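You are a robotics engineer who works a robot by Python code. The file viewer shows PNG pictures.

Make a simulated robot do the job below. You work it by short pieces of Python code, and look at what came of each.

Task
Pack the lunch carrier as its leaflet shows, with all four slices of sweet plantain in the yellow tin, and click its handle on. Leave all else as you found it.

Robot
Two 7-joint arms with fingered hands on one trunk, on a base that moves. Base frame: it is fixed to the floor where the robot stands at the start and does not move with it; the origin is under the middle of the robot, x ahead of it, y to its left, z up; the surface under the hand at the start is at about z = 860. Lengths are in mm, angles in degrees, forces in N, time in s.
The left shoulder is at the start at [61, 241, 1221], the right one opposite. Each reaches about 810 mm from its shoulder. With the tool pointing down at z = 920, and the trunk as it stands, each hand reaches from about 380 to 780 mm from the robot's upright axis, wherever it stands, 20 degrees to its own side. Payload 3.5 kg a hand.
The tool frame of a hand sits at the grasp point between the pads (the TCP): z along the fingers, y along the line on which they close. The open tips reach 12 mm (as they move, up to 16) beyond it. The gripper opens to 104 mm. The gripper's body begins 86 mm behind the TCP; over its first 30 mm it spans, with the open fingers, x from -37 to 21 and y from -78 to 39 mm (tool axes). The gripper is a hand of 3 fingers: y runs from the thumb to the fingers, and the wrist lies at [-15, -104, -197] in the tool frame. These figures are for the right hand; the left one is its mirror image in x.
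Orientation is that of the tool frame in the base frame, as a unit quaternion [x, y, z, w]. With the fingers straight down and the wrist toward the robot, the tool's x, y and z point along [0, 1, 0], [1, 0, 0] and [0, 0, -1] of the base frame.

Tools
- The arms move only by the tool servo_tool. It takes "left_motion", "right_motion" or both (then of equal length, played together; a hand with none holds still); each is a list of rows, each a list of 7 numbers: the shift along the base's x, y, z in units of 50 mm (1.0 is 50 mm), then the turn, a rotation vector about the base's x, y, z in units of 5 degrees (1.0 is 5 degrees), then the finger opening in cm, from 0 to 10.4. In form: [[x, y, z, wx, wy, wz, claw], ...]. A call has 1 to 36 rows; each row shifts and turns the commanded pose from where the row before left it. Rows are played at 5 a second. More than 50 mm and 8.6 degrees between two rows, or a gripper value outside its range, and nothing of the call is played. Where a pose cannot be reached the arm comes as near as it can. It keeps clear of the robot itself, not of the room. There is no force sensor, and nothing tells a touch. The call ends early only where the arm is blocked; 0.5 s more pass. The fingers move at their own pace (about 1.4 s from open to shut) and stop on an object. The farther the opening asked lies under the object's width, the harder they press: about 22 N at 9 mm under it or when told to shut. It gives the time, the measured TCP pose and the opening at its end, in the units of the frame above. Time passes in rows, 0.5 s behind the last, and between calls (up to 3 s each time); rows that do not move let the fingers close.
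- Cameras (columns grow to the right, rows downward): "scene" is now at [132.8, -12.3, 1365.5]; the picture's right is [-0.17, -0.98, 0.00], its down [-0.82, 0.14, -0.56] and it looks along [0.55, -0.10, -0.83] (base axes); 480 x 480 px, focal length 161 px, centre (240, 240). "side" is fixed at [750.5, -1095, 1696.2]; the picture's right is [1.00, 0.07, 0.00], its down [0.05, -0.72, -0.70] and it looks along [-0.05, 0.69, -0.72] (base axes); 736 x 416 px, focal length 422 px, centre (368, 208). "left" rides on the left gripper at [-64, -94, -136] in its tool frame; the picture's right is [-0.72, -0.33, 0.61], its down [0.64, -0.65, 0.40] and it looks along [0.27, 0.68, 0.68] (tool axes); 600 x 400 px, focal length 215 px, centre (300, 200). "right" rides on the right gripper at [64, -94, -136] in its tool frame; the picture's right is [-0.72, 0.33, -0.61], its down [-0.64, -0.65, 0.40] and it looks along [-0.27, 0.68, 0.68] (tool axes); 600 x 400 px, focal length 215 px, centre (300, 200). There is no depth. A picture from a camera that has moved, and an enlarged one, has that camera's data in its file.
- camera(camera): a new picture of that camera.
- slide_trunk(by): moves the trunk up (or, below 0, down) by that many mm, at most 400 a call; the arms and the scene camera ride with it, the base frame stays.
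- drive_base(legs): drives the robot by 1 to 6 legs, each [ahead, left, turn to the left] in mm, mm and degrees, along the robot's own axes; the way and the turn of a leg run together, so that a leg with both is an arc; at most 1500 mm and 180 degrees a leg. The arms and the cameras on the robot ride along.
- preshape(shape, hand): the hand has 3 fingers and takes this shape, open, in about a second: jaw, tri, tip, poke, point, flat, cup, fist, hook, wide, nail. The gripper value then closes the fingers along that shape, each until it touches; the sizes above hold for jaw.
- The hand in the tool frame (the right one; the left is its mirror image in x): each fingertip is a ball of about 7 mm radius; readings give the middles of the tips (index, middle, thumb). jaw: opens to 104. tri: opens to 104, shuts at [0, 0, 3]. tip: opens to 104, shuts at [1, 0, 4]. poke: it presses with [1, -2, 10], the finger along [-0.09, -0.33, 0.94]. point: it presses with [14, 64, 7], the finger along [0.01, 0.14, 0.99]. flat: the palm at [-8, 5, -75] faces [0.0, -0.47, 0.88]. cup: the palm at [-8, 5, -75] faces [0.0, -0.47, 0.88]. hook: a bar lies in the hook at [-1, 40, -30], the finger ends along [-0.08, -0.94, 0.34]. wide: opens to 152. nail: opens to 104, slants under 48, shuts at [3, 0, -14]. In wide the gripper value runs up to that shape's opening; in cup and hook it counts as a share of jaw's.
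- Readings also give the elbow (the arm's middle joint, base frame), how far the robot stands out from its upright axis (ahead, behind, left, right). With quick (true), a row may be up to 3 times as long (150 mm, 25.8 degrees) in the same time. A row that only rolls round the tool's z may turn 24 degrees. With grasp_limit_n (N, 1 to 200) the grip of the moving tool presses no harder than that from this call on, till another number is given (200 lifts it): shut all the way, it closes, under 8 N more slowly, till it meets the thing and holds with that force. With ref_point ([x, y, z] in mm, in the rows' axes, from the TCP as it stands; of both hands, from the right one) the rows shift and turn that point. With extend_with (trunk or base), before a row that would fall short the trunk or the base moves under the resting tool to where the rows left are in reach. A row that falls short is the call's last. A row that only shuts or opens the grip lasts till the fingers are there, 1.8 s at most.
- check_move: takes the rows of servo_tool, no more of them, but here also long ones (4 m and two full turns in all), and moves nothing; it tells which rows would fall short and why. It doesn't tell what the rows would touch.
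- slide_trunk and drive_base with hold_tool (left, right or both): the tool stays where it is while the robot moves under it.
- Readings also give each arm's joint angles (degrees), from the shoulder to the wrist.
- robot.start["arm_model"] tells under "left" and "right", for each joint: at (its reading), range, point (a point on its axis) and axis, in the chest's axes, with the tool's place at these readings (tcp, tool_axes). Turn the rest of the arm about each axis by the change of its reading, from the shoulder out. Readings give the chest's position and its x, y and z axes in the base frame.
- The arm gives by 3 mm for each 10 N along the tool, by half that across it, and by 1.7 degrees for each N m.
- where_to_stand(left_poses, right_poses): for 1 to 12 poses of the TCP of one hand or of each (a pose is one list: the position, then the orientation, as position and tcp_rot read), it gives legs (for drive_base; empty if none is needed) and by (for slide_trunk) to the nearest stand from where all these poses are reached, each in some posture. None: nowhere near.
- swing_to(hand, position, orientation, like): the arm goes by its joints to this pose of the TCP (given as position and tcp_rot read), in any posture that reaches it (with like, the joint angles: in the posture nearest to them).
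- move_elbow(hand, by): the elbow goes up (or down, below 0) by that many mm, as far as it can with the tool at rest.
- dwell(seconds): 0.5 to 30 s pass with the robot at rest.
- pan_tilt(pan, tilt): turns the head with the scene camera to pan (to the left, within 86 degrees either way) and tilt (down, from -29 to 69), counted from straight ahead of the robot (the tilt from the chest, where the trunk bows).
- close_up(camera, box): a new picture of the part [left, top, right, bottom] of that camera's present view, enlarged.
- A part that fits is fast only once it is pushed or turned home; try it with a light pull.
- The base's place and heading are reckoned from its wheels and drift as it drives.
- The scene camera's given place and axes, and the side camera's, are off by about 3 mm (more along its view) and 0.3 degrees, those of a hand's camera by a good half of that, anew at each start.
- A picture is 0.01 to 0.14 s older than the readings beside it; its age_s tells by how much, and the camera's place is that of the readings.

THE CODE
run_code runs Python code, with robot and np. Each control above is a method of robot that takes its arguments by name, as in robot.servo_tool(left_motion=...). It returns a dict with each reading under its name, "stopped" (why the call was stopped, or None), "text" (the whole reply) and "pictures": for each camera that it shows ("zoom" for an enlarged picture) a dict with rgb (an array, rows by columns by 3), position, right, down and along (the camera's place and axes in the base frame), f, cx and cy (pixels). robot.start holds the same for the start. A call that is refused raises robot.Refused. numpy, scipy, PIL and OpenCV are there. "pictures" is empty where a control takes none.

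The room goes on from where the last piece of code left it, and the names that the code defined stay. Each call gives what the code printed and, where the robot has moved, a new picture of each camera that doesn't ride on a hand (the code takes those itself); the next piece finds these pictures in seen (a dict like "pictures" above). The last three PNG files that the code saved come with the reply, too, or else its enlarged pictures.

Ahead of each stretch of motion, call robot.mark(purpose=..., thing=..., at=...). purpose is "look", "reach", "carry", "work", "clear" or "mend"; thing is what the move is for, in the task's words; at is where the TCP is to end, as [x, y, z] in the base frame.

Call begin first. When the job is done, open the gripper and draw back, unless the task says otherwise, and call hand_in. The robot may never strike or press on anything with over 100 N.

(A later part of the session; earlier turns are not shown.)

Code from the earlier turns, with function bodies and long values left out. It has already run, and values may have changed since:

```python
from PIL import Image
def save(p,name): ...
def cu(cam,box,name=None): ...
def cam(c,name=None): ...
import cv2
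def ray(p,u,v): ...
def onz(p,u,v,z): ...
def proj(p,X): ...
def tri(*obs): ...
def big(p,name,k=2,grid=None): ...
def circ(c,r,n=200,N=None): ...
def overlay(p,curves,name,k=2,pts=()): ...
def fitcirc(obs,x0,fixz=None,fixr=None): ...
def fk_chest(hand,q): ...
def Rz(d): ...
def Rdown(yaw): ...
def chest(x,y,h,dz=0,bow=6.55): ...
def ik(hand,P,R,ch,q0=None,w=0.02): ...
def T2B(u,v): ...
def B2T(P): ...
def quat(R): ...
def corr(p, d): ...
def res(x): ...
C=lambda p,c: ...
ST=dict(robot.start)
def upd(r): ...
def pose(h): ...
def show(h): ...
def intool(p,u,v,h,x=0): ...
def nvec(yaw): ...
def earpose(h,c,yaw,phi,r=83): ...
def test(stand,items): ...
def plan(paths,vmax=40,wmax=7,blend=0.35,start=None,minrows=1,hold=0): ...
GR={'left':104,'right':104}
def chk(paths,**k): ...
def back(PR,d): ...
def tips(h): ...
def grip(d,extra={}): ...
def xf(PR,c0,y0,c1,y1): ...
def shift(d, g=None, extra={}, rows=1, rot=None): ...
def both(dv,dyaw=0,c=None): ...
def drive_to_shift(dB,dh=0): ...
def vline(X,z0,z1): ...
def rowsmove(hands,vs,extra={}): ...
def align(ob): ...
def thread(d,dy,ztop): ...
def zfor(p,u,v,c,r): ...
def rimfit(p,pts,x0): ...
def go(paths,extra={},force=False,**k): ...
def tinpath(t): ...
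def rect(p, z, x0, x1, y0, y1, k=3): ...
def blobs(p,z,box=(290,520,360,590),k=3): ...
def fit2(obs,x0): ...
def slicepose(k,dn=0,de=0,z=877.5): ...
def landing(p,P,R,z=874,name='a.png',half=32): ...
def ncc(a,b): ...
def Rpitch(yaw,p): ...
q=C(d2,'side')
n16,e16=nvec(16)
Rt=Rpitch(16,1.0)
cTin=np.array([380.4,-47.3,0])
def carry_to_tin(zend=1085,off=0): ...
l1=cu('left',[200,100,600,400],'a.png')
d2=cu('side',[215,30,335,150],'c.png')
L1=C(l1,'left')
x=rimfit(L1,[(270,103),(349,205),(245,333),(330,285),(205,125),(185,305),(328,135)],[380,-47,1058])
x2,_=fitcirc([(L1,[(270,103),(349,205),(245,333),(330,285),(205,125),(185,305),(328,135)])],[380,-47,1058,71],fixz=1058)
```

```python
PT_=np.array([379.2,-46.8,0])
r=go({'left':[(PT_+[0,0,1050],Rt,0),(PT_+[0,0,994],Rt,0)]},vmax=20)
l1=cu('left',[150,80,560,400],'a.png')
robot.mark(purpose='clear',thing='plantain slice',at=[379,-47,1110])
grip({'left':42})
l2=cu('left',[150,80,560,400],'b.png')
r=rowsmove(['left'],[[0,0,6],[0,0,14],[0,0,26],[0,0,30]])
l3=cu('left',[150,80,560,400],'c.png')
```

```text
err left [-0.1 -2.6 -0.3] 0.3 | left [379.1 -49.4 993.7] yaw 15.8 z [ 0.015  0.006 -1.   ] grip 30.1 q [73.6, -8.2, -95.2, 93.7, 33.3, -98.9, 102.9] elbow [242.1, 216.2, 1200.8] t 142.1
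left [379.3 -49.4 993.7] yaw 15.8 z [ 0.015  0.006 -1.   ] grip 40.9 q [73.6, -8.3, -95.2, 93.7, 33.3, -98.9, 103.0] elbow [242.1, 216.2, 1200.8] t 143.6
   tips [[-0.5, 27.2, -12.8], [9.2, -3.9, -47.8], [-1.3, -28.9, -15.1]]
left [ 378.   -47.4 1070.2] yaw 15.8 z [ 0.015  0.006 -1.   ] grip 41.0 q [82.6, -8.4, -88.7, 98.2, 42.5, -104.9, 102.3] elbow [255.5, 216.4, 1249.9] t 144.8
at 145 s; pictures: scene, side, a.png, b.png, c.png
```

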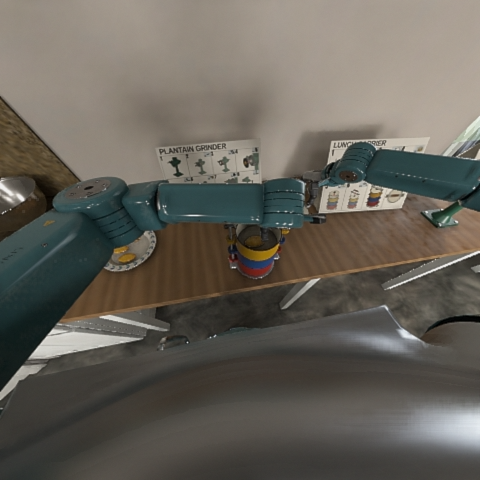

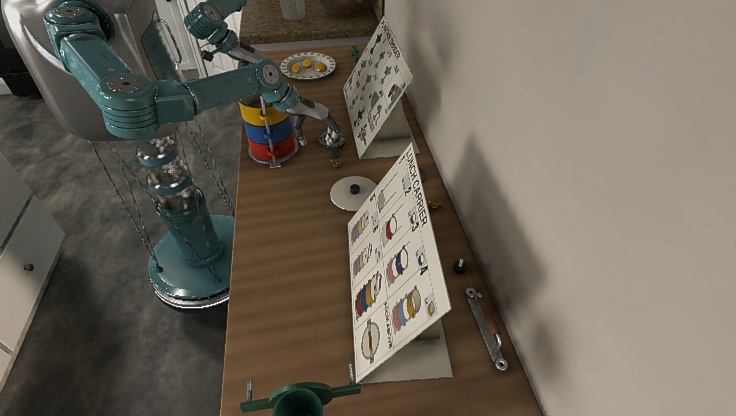

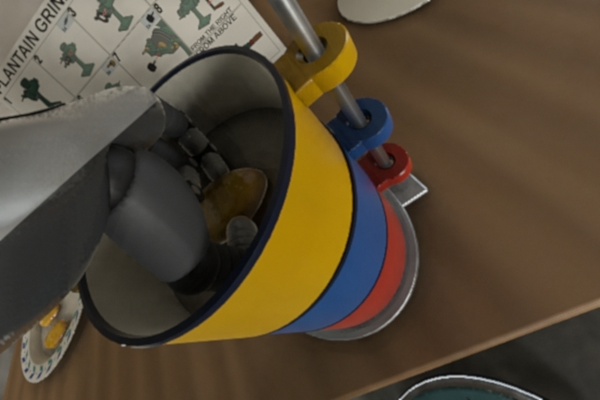

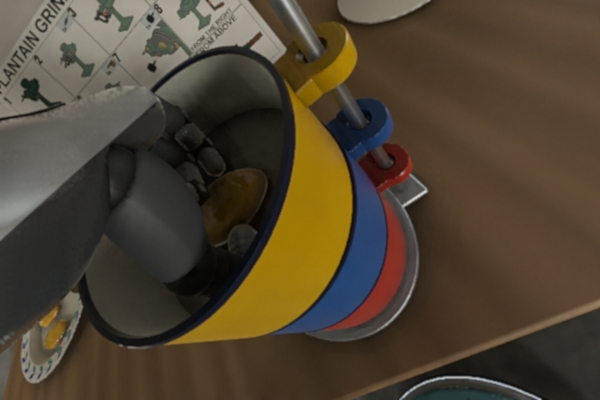

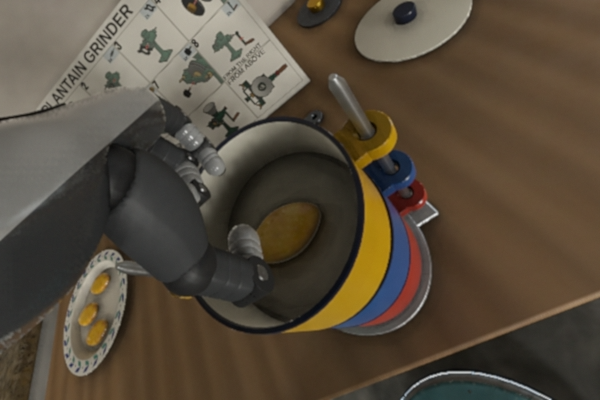

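```python
def to_dish(P,R,g):
    wp=[(np.array([378,-40,1115.]),Rt,44),(np.array([381,40,1122.]),Rt,g),(np.array([392,P[1]-130,1040.]),R,g),(P,R,g)]
    return go({'left':wp},vmax=40,blend=0.45)
Rg=Rpitch(11,1.0)
robot.mark(purpose='reach',thing='plantain slice',at=[397,512,855])
r=to_dish(np.array([397,512,886.]),Rg,47)
l1=cu('left',[230,140,470,340],'a.png'); s2=cu('scene',[98,215,168,278],'b.png')
L1=C(l1,'left'); S2=C(s2,'scene')
print(blobs(L1,869)[1]); print(blobs(S2,869)[1])
def landing(p,P,R,z=869,name='c.png',ys=(-56,-44,-31,31,47)):
    im,xs,ys_=rect(p,z,310,510,380,580,k=4)
    for y in ys:
        for X in circ([*(P+R@np.array([0,y,0]))[:2],z],8,30): cv2.circle(im,(int((580-X[1])*4),int((510-X[0])*4)),1,(0,255,0),-1)
    cv2.drawMarker(im,(int((580-P[1])*4),int((510-P[0])*4)),(255,0,255),cv2.MARKER_CROSS,12,1)
    Image.fromarray(im).save(name)
landing(L1,*pose('left'))
```

```text
err left [ 1.3 -1.6  0. ] 0.6 | left [398.3 510.4 886. ] yaw 11.4 z [ 0.019 -0.002 -1.   ] grip 45.4 q [73.6, 60.0, -106.0, 76.4, 58.1, -21.2, 41.3] elbow [59.4, 498.1, 1240.8] t 149.1
[(362.5, 464.7, 38.3, 64.5, np.float64(15.5)), (400.7, 510.1, 38.1, 64.0, np.float64(4.2)), (452.9, 484.0, 39.1, 65.3, np.float64(6.7))]
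[(361.7, 467.2, 39.0, 64.7, np.float64(14.3)), (399.4, 512.6, 39.6, 63.8, np.float64(3.8)), (453.0, 485.8, 39.4, 67.0, np.float64(2.5))]
at 149 s; pictures: scene, side, a.png, b.png, c.png
```

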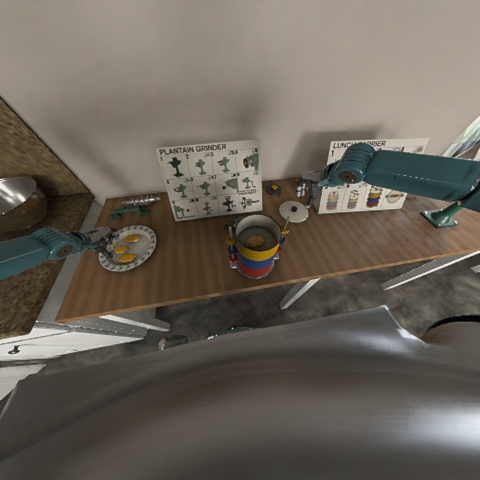

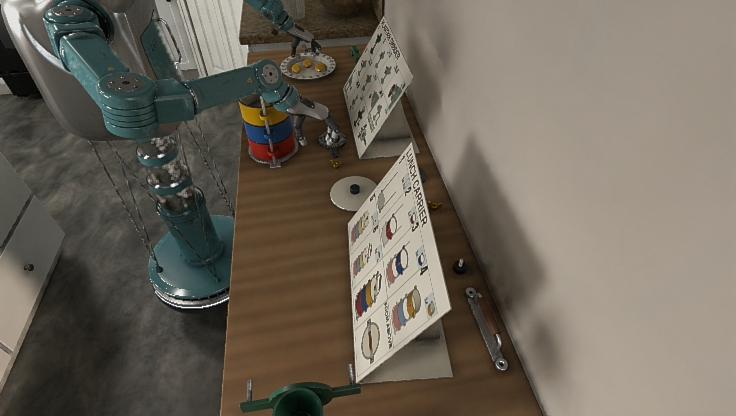

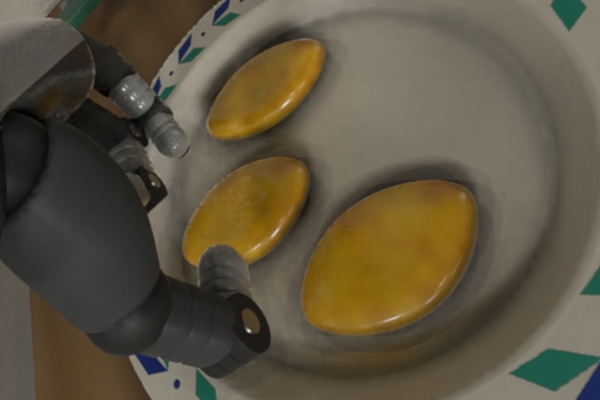

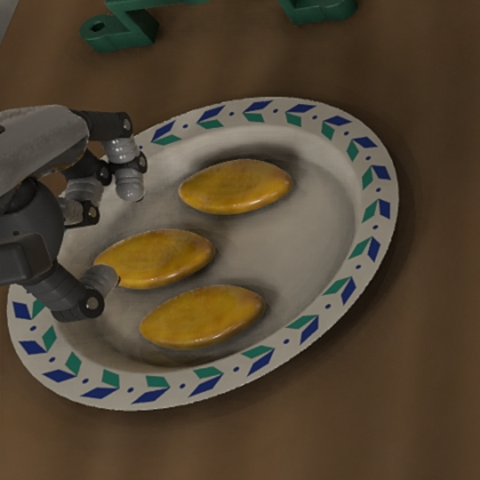

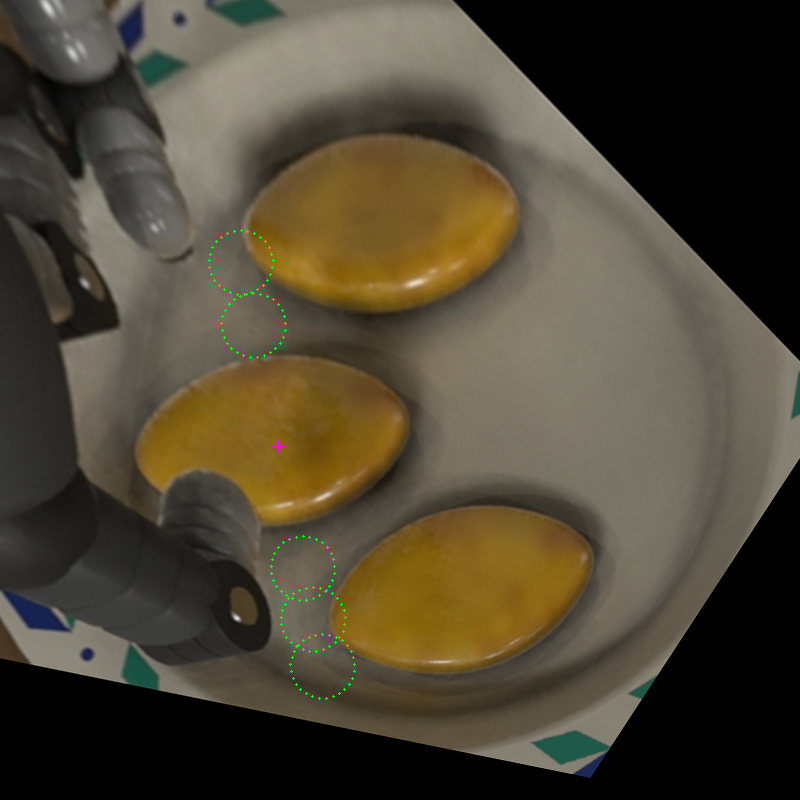

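```python
def pick(P,R,g=47,zc=854.8):
    P=np.array([P[0],P[1],zc])
    go({'left':[(P+[0,0,17],R,g),(P,R,g)]},vmax=10); 
    cu('side',[285,45,335,80],'a.png')
    r=upd(robot.servo_tool(left_motion=[[0,0,0,0,0,0,0]]*3,grasp_limit_n=5)); GR['left']=0; show('left'); print(ST['left_fingertips'])
    robot.mark(purpose='carry',thing='plantain slice',at=[379,-47,1010])
    rowsmove(['left'],[[0,0,6],[0,0,8],[0,0,8],[0,0,8]]); print(ST['left_fingertips'])
    cu('left',[240,150,420,300],'b.png'); cu('side',[285,45,335,80],'c.png')
pick([399.8,515.5],Rpitch(9.5,1.0))
```

```text
err left [-0.1  1.6  1.9] 0.2 | left [399.7 517.1 856.7] yaw 9.7 z [ 0.018  0.006 -1.   ] grip 45.4 q [70.8, 55.8, -108.1, 68.6, 64.2, -15.2, 34.6] elbow [73.8, 489.2, 1223.2] t 150.4
left [399.2 515.3 854.1] yaw 9.6 z [ 0.016  0.007 -1.   ] grip 32.9 q [70.8, 55.9, -108.1, 68.6, 64.0, -15.2, 34.7] elbow [73.8, 489.2, 1223.2] t 151.7
[[-1.8, 21.7, -14.0], [8.7, -4.5, -52.2], [-2.0, -25.4, -15.0]]
left [400.9 515.3 884.9] yaw 9.7 z [ 0.019  0.007 -1.   ] grip 31.4 q [74.1, 59.4, -106.9, 74.4, 63.6, -19.6, 34.4] elbow [59.3, 498.6, 1236.9] t 153.0
[[-1.8, 21.7, -14.0], [7.6, -4.1, -56.8], [-2.1, -24.6, -15.1]]
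at 153 s; pictures: scene, side, a.png, b.png, c.png
```

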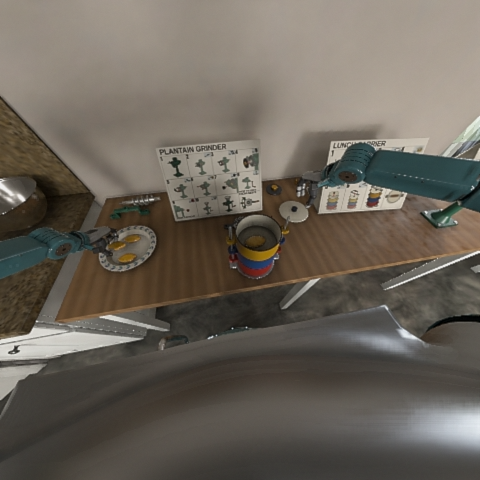

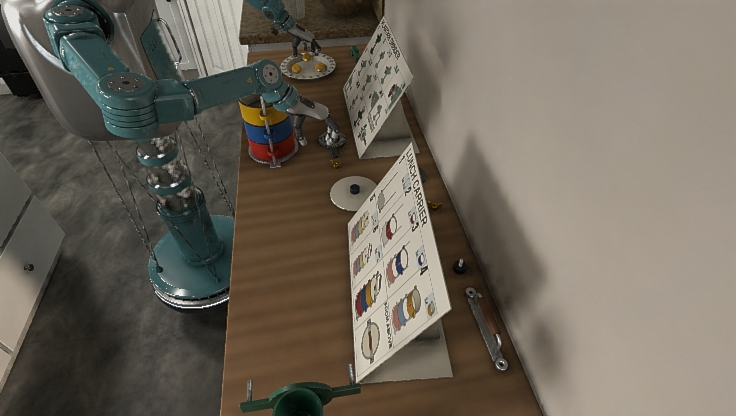

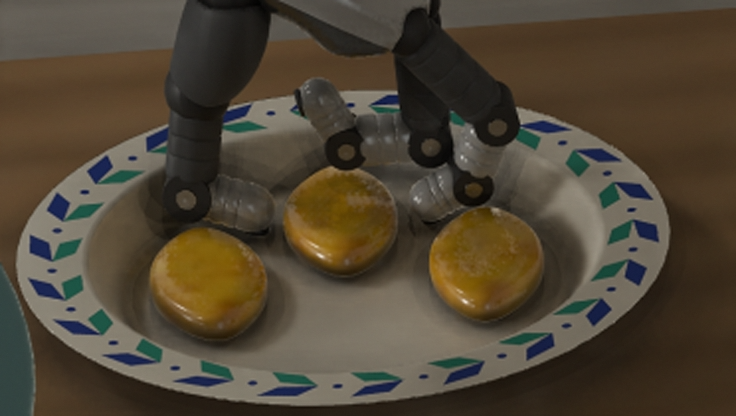

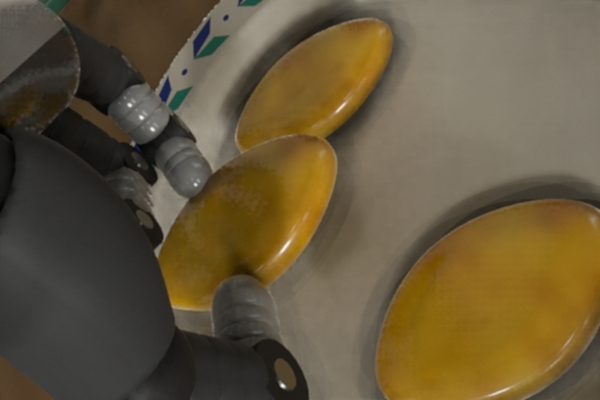

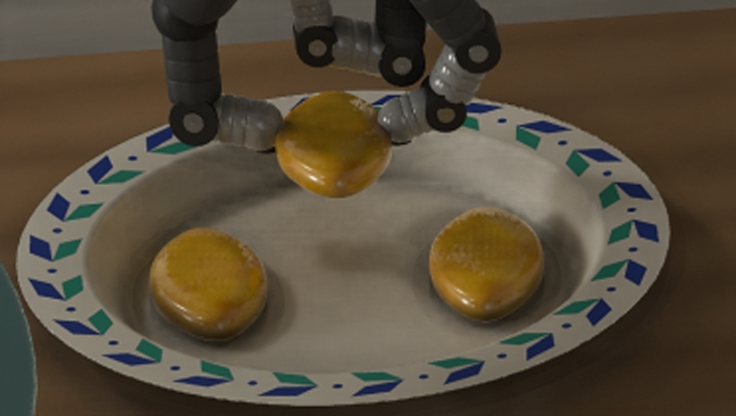

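```python
s2=cu('scene',[230,205,290,265],'a.png')
print(blobs(C(s2,'scene'),1004,box=(300,460,-130,30))[1])
def place(P,z,g=42,R=None):
    R=Rt if R is None else R
    P0,R0_=pose('left'); P=np.array([P[0],P[1],0.])
    wp=[(np.array([P0[0]-3,P0[1]-25,P0[2]+60]),R0_,0),(np.array([385,190,1112.]),R,0),(np.array([382,25,1122.]),R,0),(P+[0,0,1112],R,0),(P+[0,0,1066],R,0)]
    go({'left':wp},vmax=36,blend=0.45)
    if not 26<ST['left_grip_width']<40: print('LOST?'); return
    go({'left':[(P+[0,0,z],R,0)]},vmax=18)
    cu('left',[200,130,420,330],'b.png')
    robot.mark(purpose='clear',thing='plantain slice',at=(P+[0,0,1110]).round().tolist())
    grip({'left':g})
    k=1070-z-20
    rowsmove(['left'],[[0,0,6],[0,0,14],[0,0,k]] if k<34 else [[0,0,6],[0,0,14],[0,0,k/2],[0,0,k/2]])
    return cu('left',[260,150,480,350],'c.png')
l3=place(PT_+4*e16,1006.5)
```

```text
[(353.1, -51.5, 88.5, 118.2, np.float64(14.7)), (382.3, -40.4, 28.3, 48.2, np.float64(13.9))]
  err left [-2.1  0.5 -1. ] 0.3 | left [ 376.   -42.5 1065. ] yaw 15.8 z [ 0.018  0.001 -1.   ] grip 31.0 q [89.7, -7.7, -95.8, 99.3, 49.5, -98.4, 108.7] elbow [259.0, 220.7, 1284.4] t 157.6
  err left [1.1 0.4 0.5] 0.3 | left [ 379.2  -42.6 1007. ] yaw 15.8 z [ 0.018  0.001 -1.   ] grip 31.0 q [75.8, -7.1, -94.9, 95.8, 35.4, -99.4, 103.5] elbow [246.8, 220.5, 1213.6] t 159.0
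left [ 379.   -42.7 1007.3] yaw 15.8 z [ 0.018  0.001 -1.   ] grip 41.8 q [75.8, -7.1, -94.9, 96.0, 35.4, -99.4, 103.6] elbow [246.8, 220.5, 1213.6] t 160.3
   tips [[-1.0, 28.2, -13.9], [8.6, -3.7, -47.6], [-0.7, -29.3, -14.7]]
left [ 378.4  -43.9 1070.6] yaw 15.8 z [ 0.018  0.001 -1.   ] grip 42.0 q [84.1, -7.4, -89.9, 99.2, 44.0, -103.7, 103.5] elbow [254.1, 223.6, 1257.0] t 161.6
at 162 s; pictures: scene, side, a.png, b.png, c.png
```

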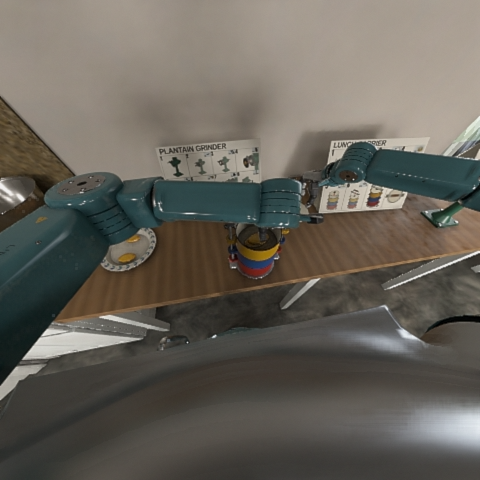

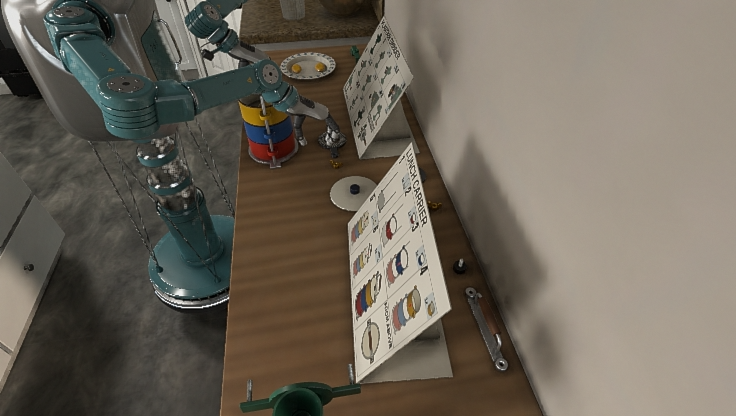

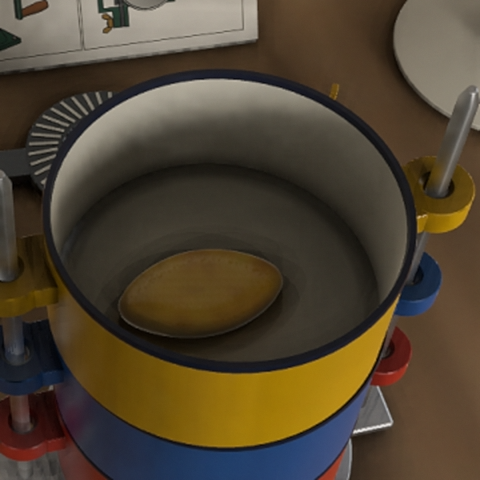

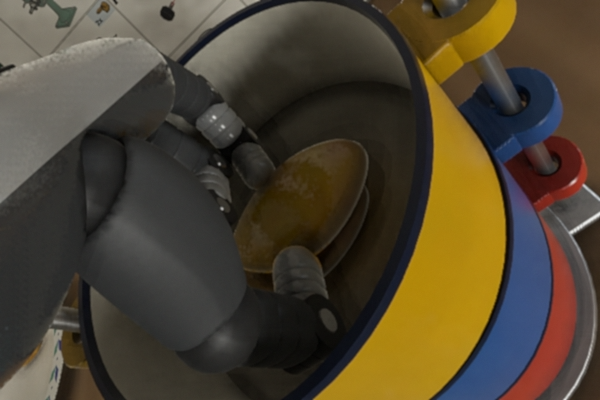

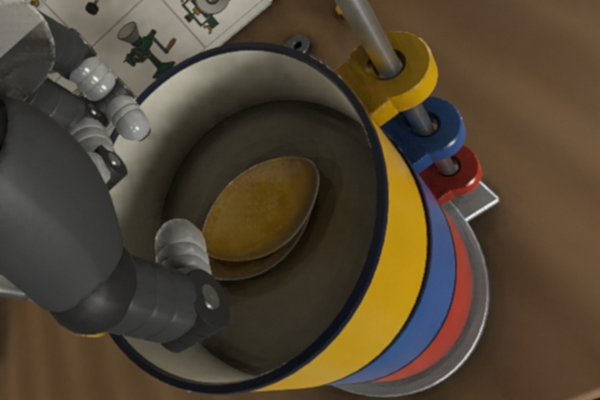

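```python
Rn=Rpitch(5,-10); n5,e5=nvec(5)
idx=np.array([479.5,486,862+7.5+28])
Ph=idx-Rn@np.array([0,43,4])
robot.mark(purpose='reach',thing='plantain slice',at=(Ph-[0,0,26]).round().tolist())
r=to_dish(Ph,Rn,72); print(ST['left_fingertips'],np.round(tips('left'),1))
l1=cu('left',[220,140,460,340],'a.png'); s2=cu('scene',[98,215,168,278]); d2=cu('side',[285,45,335,80],'b.png')
L1=C(l1,'left'); S2=C(s2,'scene')
print(blobs(L1,868)[1]); print(blobs(S2,868)[1])
im,_,_=rect(L1,868,310,510,380,580,k=4)
for X in tips('left')[::2]:
    cv2.circle(im,(int((580-X[1])*4),int((510-X[0])*4)),30,(0,255,0),1)
Image.fromarray(im).save('c.png')
```

```text
err left [ 0.8  2.5 -0.3] 0.3 | left [438.8 484.9 908.6] yaw 5.2 z [-0.173 -0.012 -0.985] grip 73.9 q [76.0, 48.8, -97.8, 62.8, 83.9, -39.4, 10.1] elbow [113.2, 470.2, 1233.2] t 165.6
[[0.0, 42.7, 4.1], [7.8, -2.9, -46.3], [-0.3, -43.6, 2.7]] [[480.  488.7 897.2]
 [443.3 493.  954.7]
 [395.6 480.7 913.5]]
[(367.3, 460.3, 31.4, 58.1, np.float64(-1.7)), (454.9, 485.6, 38.2, 65.2, np.float64(5.9))]
[(362.2, 468.3, 38.9, 64.5, np.float64(14.5)), (453.6, 486.9, 39.3, 67.3, np.float64(2.2))]
at 166 s; pictures: scene, side, a.png, b.png, c.png
```

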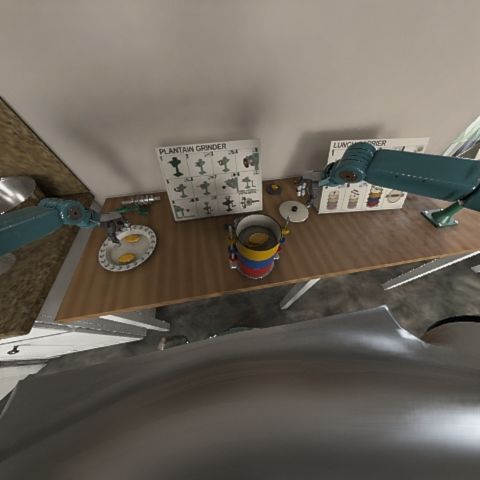

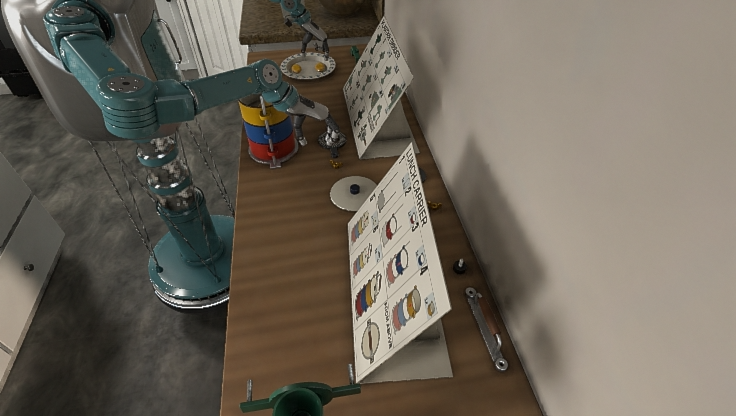

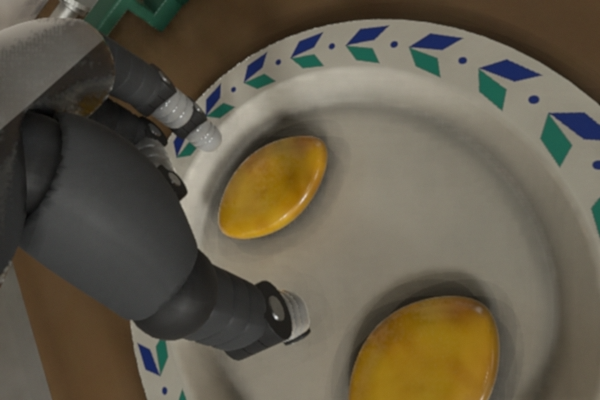

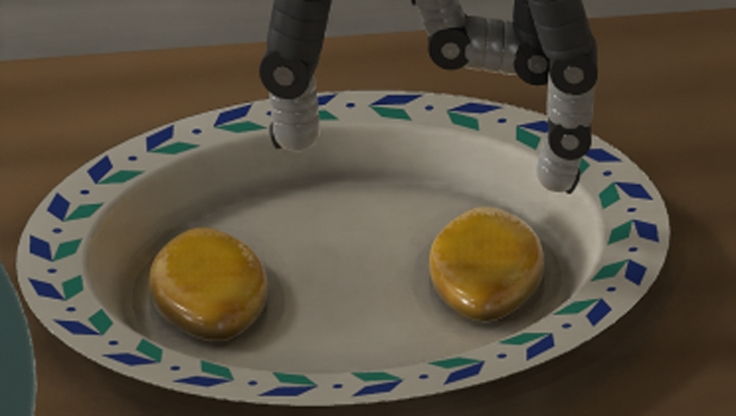

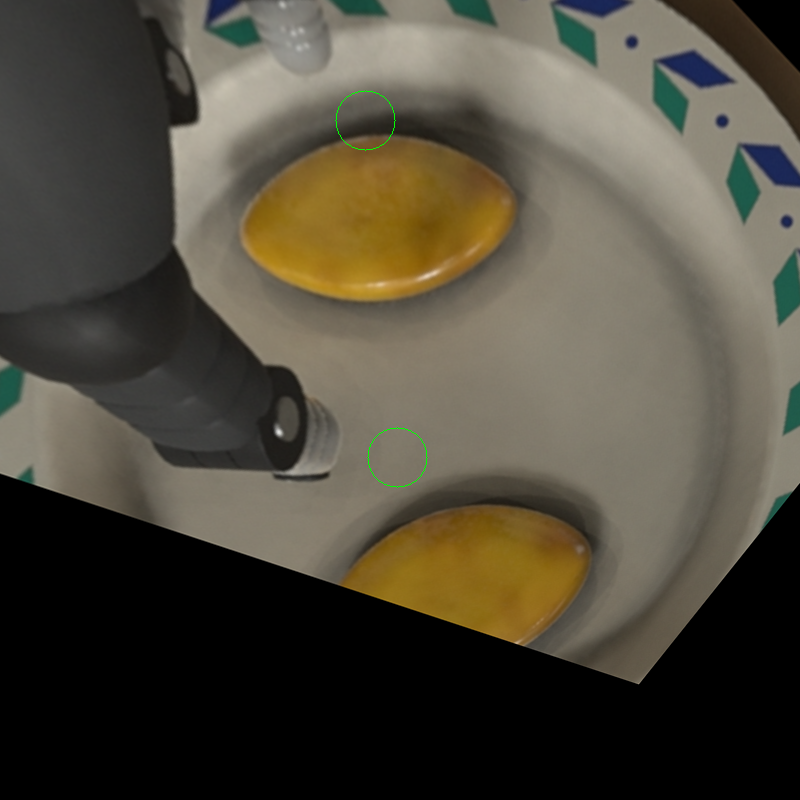

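```python
robot.mark(purpose='work',thing='plantain slice',at=[416,483,881])
r=rowsmove(['left'],[[-0.3,0,-12],[-0.4,0,-9],[-1,0,-5.5],[-4,-0.3,-1],[-8,-0.7,0],[-7,-0.6,0],[-3,-0.3,0]])
print(np.round(tips('left'),1))
l1=cu('left',[220,140,460,340],'a.png'); s2=cu('scene',[98,215,168,278]); d2=cu('side',[285,45,335,80],'b.png')
L1=C(l1,'left'); S2=C(s2,'scene')
print(blobs(L1,868)[1]); print(blobs(S2,868)[1])
im,_,_=rect(L1,868,310,510,380,580,k=4); Image.fromarray(im).save('c.png')
```

```text
left [416.1 480.1 881.9] yaw 5.1 z [-0.172 -0.01  -0.985] grip 73.6 q [72.5, 51.3, -98.4, 66.9, 79.3, -35.6, 14.5] elbow [99.7, 476.8, 1225.0] t 167.4
[[457.3 483.8 870.5]
 [420.5 488.1 928. ]
 [372.9 476.  886.7]]
[(362.8, 463.4, 35.8, 64.5, np.float64(19.0)), (431.8, 481.1, 37.5, 66.2, np.float64(6.9))]
[(362.2, 468.0, 38.3, 64.8, np.float64(15.4)), (431.1, 483.4, 38.1, 67.8, np.float64(4.0))]
at 167 s; pictures: scene, side, a.png, b.png, c.png
```

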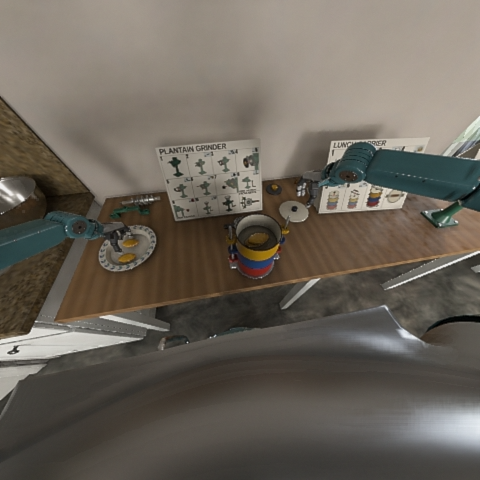

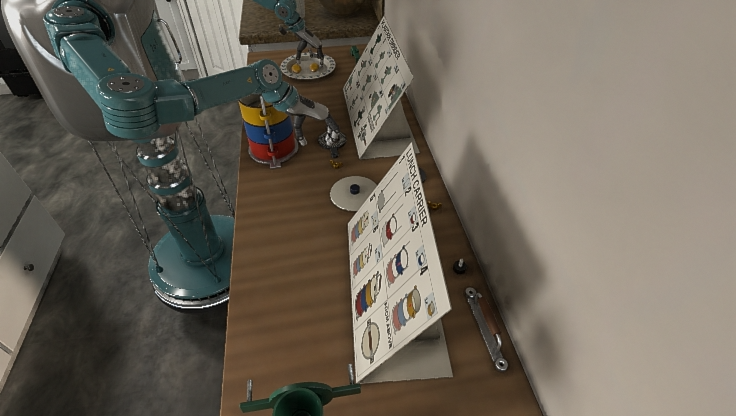

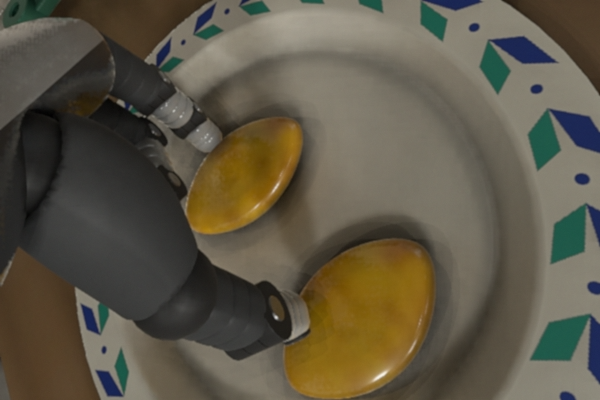

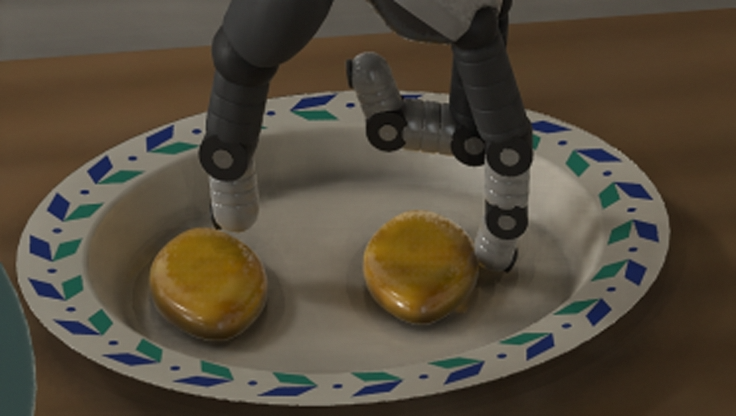

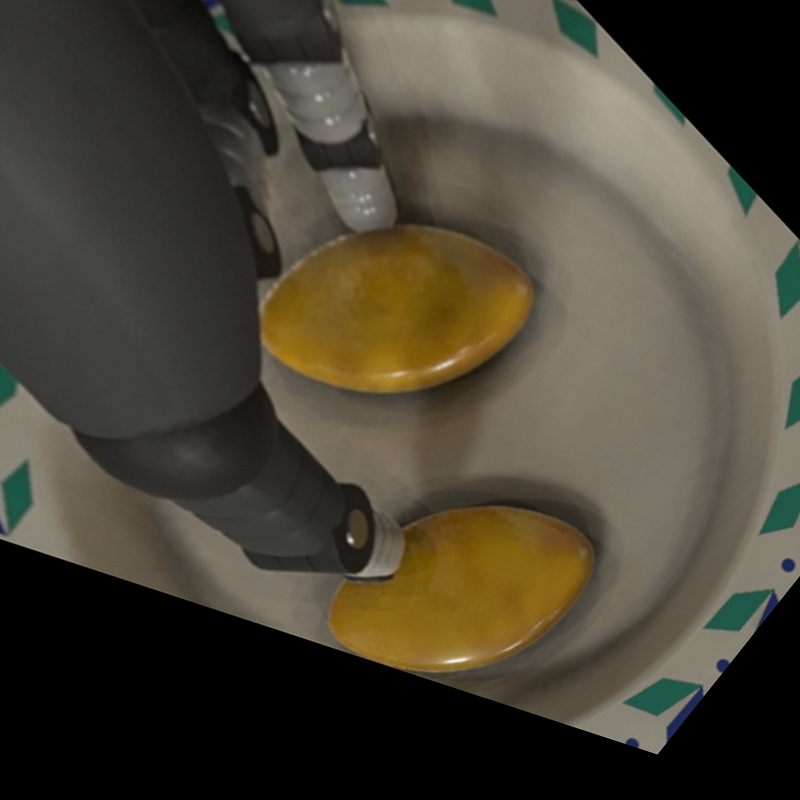

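```python
robot.mark(purpose='reach',thing='plantain slice',at=[432,483,855])
Rg=Rpitch(-1,1.0)
r=go({'left':[(np.array([424,482,888.]),Rpitch(2,-5),62),(np.array([431.5,483,884.]),Rg,47)]},vmax=10,hold=2); print(ST['left_fingertips'])
pick([431.5,483],Rg,zc=854.3)
```

```text
err left [-0.6  0.9 -0.6] 0.5 | left [430.9 483.9 883.4] yaw -0.5 z [ 0.017  0.003 -1.   ] grip 46.3 q [68.5, 54.3, -95.7, 68.7, 80.4, -22.7, 6.4] elbow [79.5, 484.6, 1217.5] t 169.0
[[-0.6, 30.0, -12.5], [9.3, -3.0, -48.0], [-0.6, -30.0, -13.5]]
  err left [-1.1  0.9  2.5] 0.4 | left [430.4 483.9 856.8] yaw -1.3 z [ 0.016 -0.004 -1.   ] grip 47.5 q [64.9, 50.4, -95.3, 61.5, 90.2, -19.6, -4.7] elbow [93.7, 471.9, 1202.7] t 170.3
left [430.7 483.  853.3] yaw -1.4 z [ 0.014 -0.006 -1.   ] grip 33.1 q [64.9, 50.4, -95.4, 61.5, 90.2, -19.5, -4.7] elbow [93.7, 471.9, 1202.7] t 171.8
[[-2.2, 23.7, -13.8], [8.6, -3.0, -53.4], [-2.6, -24.7, -14.5]]
left [430.4 483.8 884.8] yaw -1.4 z [ 0.015 -0.004 -1.   ] grip 31.9 q [68.6, 54.0, -95.9, 67.7, 84.8, -22.5, 1.8] elbow [80.9, 485.0, 1220.7] t 173.0
[[-2.4, 22.3, -13.7], [8.8, -3.5, -57.4], [-2.6, -24.7, -14.5]]
at 173 s; pictures: scene, side, a.png, b.png, c.png
```

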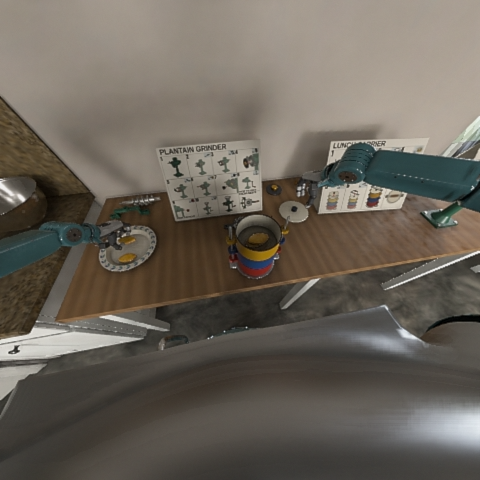

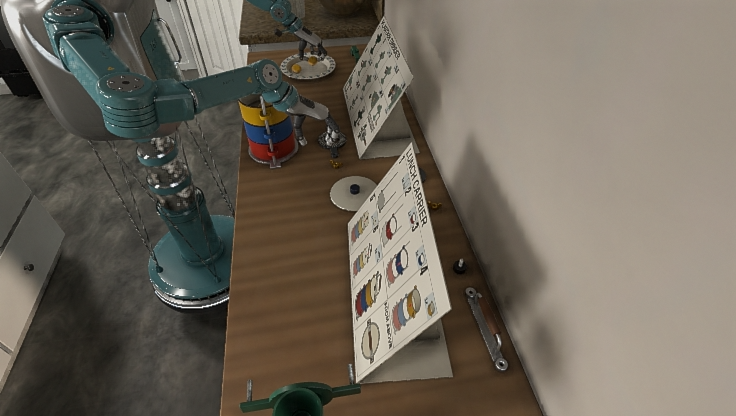

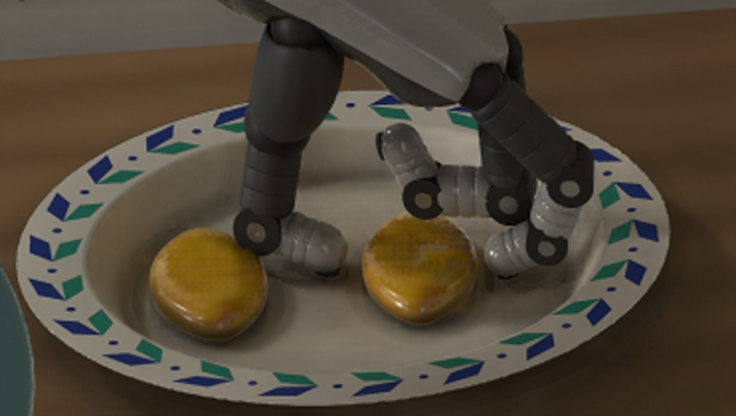

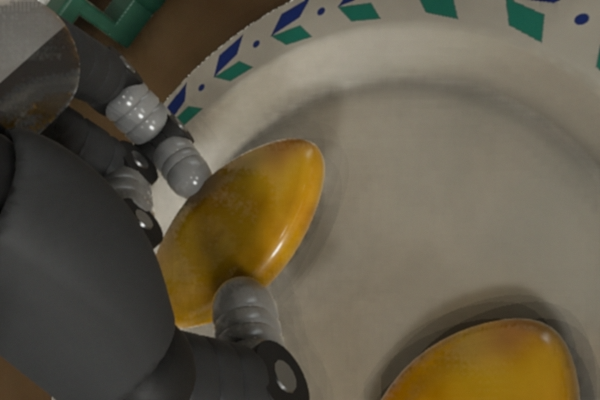

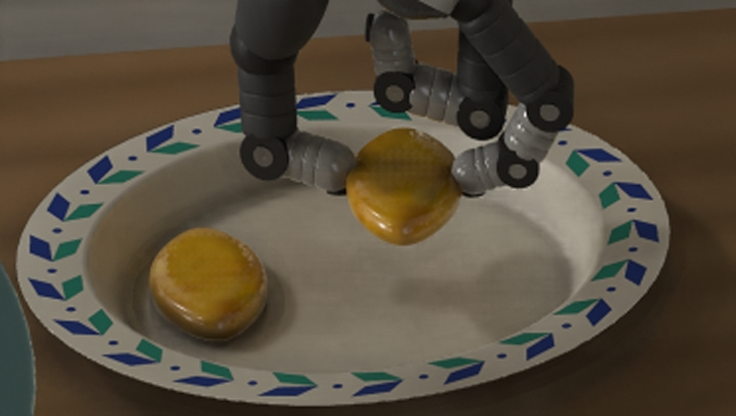

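```python
s2=cu('scene',[230,205,290,265],'a.png')
l3=place(PT_+3*e16,1018.5)
```

```text
err left [ 0.4 -0.6  0. ] 0.2 | left [ 378.8  -44.5 1066. ] yaw 15.8 z [ 0.016  0.008 -1.   ] grip 31.7 q [88.6, -8.2, -94.8, 98.2, 48.6, -99.3, 107.4] elbow [258.5, 221.0, 1278.1] t 177.8
  err left [ 0.2  0.2 -1.1] 0.4 | left [ 378.6  -43.7 1017.4] yaw 16.4 z [ 0.015  0.006 -1.   ] grip 31.2 q [78.7, -7.8, -95.0, 96.1, 38.6, -100.0, 105.0] elbow [252.0, 217.6, 1227.2] t 179.2
left [ 378.3  -43.7 1017.6] yaw 16.4 z [ 0.019  0.008 -1.   ] grip 41.9 q [78.8, -7.8, -95.1, 96.2, 38.6, -100.0, 105.0] elbow [251.8, 218.5, 1228.9] t 180.3
   tips [[-1.1, 28.1, -13.3], [9.1, -3.7, -49.5], [-1.1, -29.0, -15.0]]
left [ 379.5  -43.3 1070.2] yaw 16.4 z [ 0.019  0.006 -1.   ] grip 41.9 q [83.9, -7.9, -89.8, 98.7, 44.0, -104.3, 103.6] elbow [257.9, 221.9, 1254.3] t 181.3
at 181 s; pictures: scene, side, a.png, b.png, c.png
```

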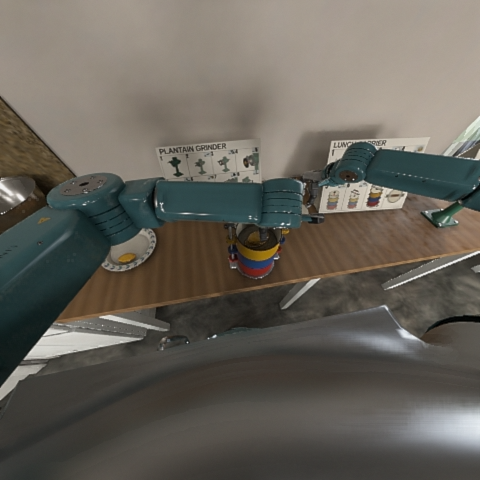

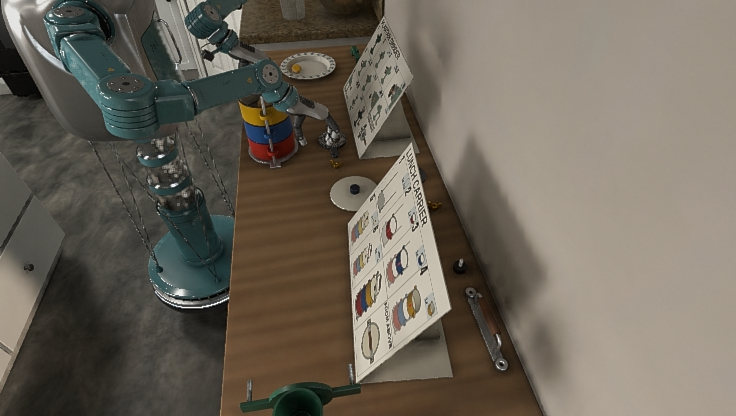

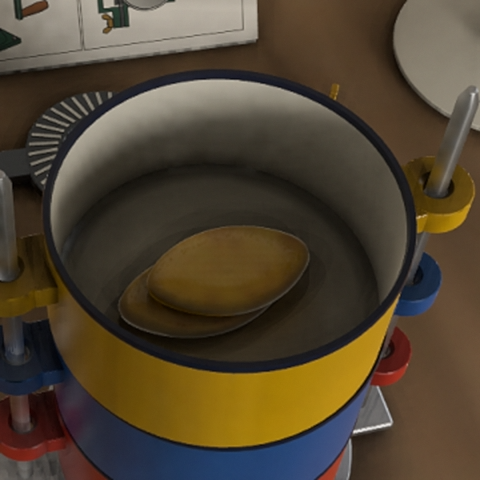

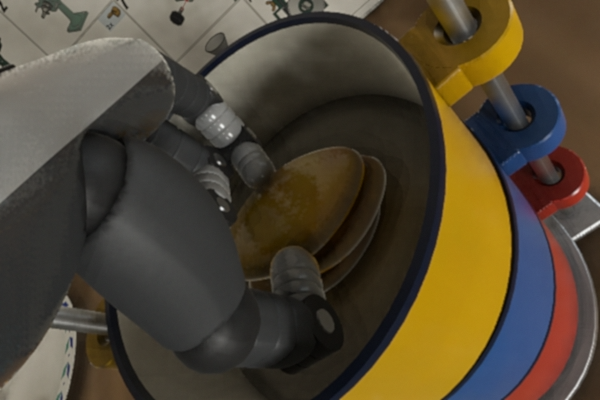

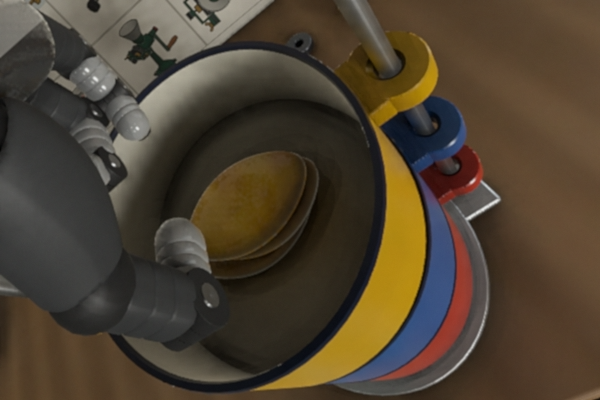

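```python
Rn=Rpitch(15,0); nA,eA=nvec(15)
th=np.array([362.2,464.5,861.5+8+26])-27.3*nA
Ph=th-Rn@np.array([0,-47,2.5])
robot.mark(purpose='reach',thing='plantain slice',at=(Ph-[0,0,26]).round().tolist())
r=to_dish(Ph,Rn,80); print(ST['left_fingertips'],np.round(tips('left'),1))
l1=cu('left',[220,160,460,360],'a.png'); s2=cu('scene',[98,215,168,278]); d2=cu('side',[285,45,335,80],'b.png')
L1=C(l1,'left'); S2=C(s2,'scene')
print(blobs(L1,868)[1]); print(blobs(S2,868)[1])
im,_,_=rect(L1,868,310,510,380,580,k=4)
for X in tips('left')[::2]:
    cv2.circle(im,(int((580-X[1])*4),int((510-X[0])*4)),30,(0,255,0),1)
Image.fromarray(im).save('c.png')
```

```text
err left [-2.6 -1.4 -1.1] 0.2 | left [378.6 468.2 896.9] yaw 15.0 z [ 0.    -0.003 -1.   ] grip 79.9 q [76.7, 63.2, -108.1, 91.3, 40.5, -31.5, 63.5] elbow [46.9, 506.5, 1249.2] t 185.4
[[0.0, 46.4, 3.1], [9.4, -3.5, -47.0], [0.1, -46.5, 3.0]] [[423.4 480.2 893.8]
 [372.8 476.5 943.9]
 [333.7 456.3 893.9]]
[(362.9, 462.7, 36.7, 56.0, np.float64(3.3))]
[(364.0, 464.8, 38.5, 56.0, np.float64(6.1))]
at 185 s; pictures: scene, side, a.png, b.png, c.png
```

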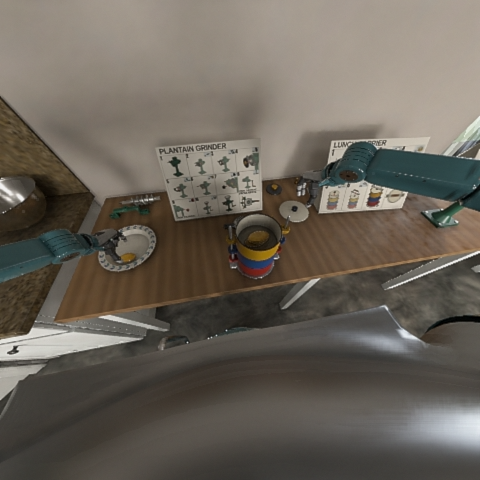

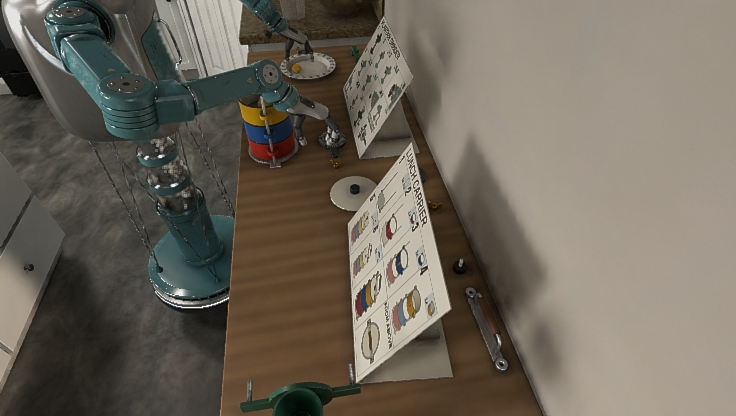

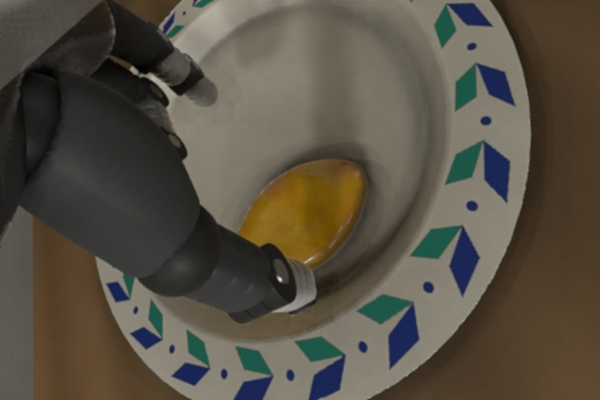

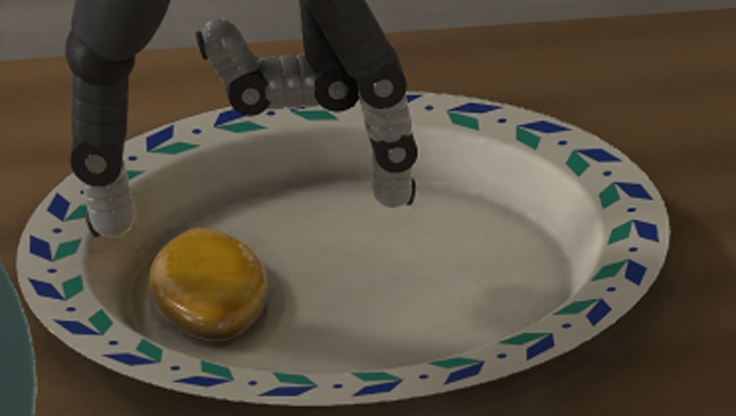

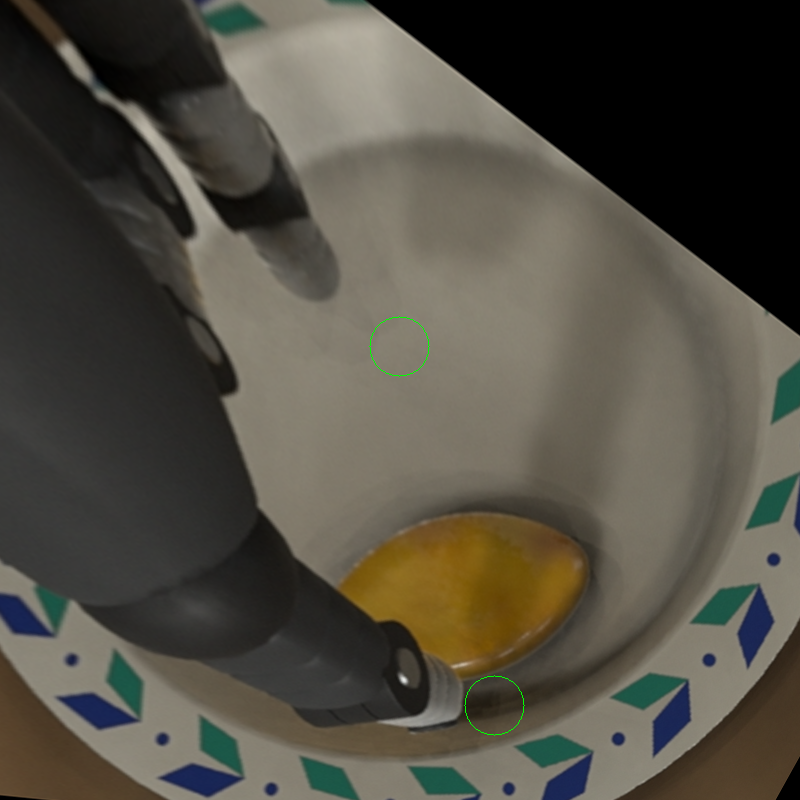

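```python
robot.mark(purpose='work',thing='plantain slice',at=[410,477,873])
seq=[(0.3,-11),(0.5,-8),(1.5,-4),(5,-0.5),(10,0),(10,0),(4,0)]
r=rowsmove(['left'],[(a*nA+[0,0,b]).tolist() for a,b in seq])
print(np.round(tips('left'),1))
l1=cu('left',[220,140,460,340],'a.png'); s2=cu('scene',[98,215,168,278]); d2=cu('side',[285,45,335,80],'b.png')
L1=C(l1,'left'); S2=C(s2,'scene')
print(blobs(L1,868)[1]); print(blobs(S2,868)[1])
Image.fromarray(np.hstack([rect(L1,868,310,510,380,580,k=3)[0],rect(S2,868,310,510,380,580,k=3)[0]])).save('c.png')
```

```text
left [411.6 477.  873. ] yaw 15.0 z [ 0.    -0.003 -1.   ] grip 79.9 q [76.3, 55.3, -110.9, 79.0, 45.0, -26.0, 61.4] elbow [80.5, 488.0, 1235.5] t 187.2
[[456.4 489.  869.9]
 [405.8 485.3 920. ]
 [366.7 465.1 870. ]]
[(394.7, 464.2, 33.3, 57.4, np.float64(-7.2))]
[(395.1, 466.3, 32.2, 58.0, np.float64(-10.4))]
at 187 s; pictures: scene, side, a.png, b.png, c.png
```

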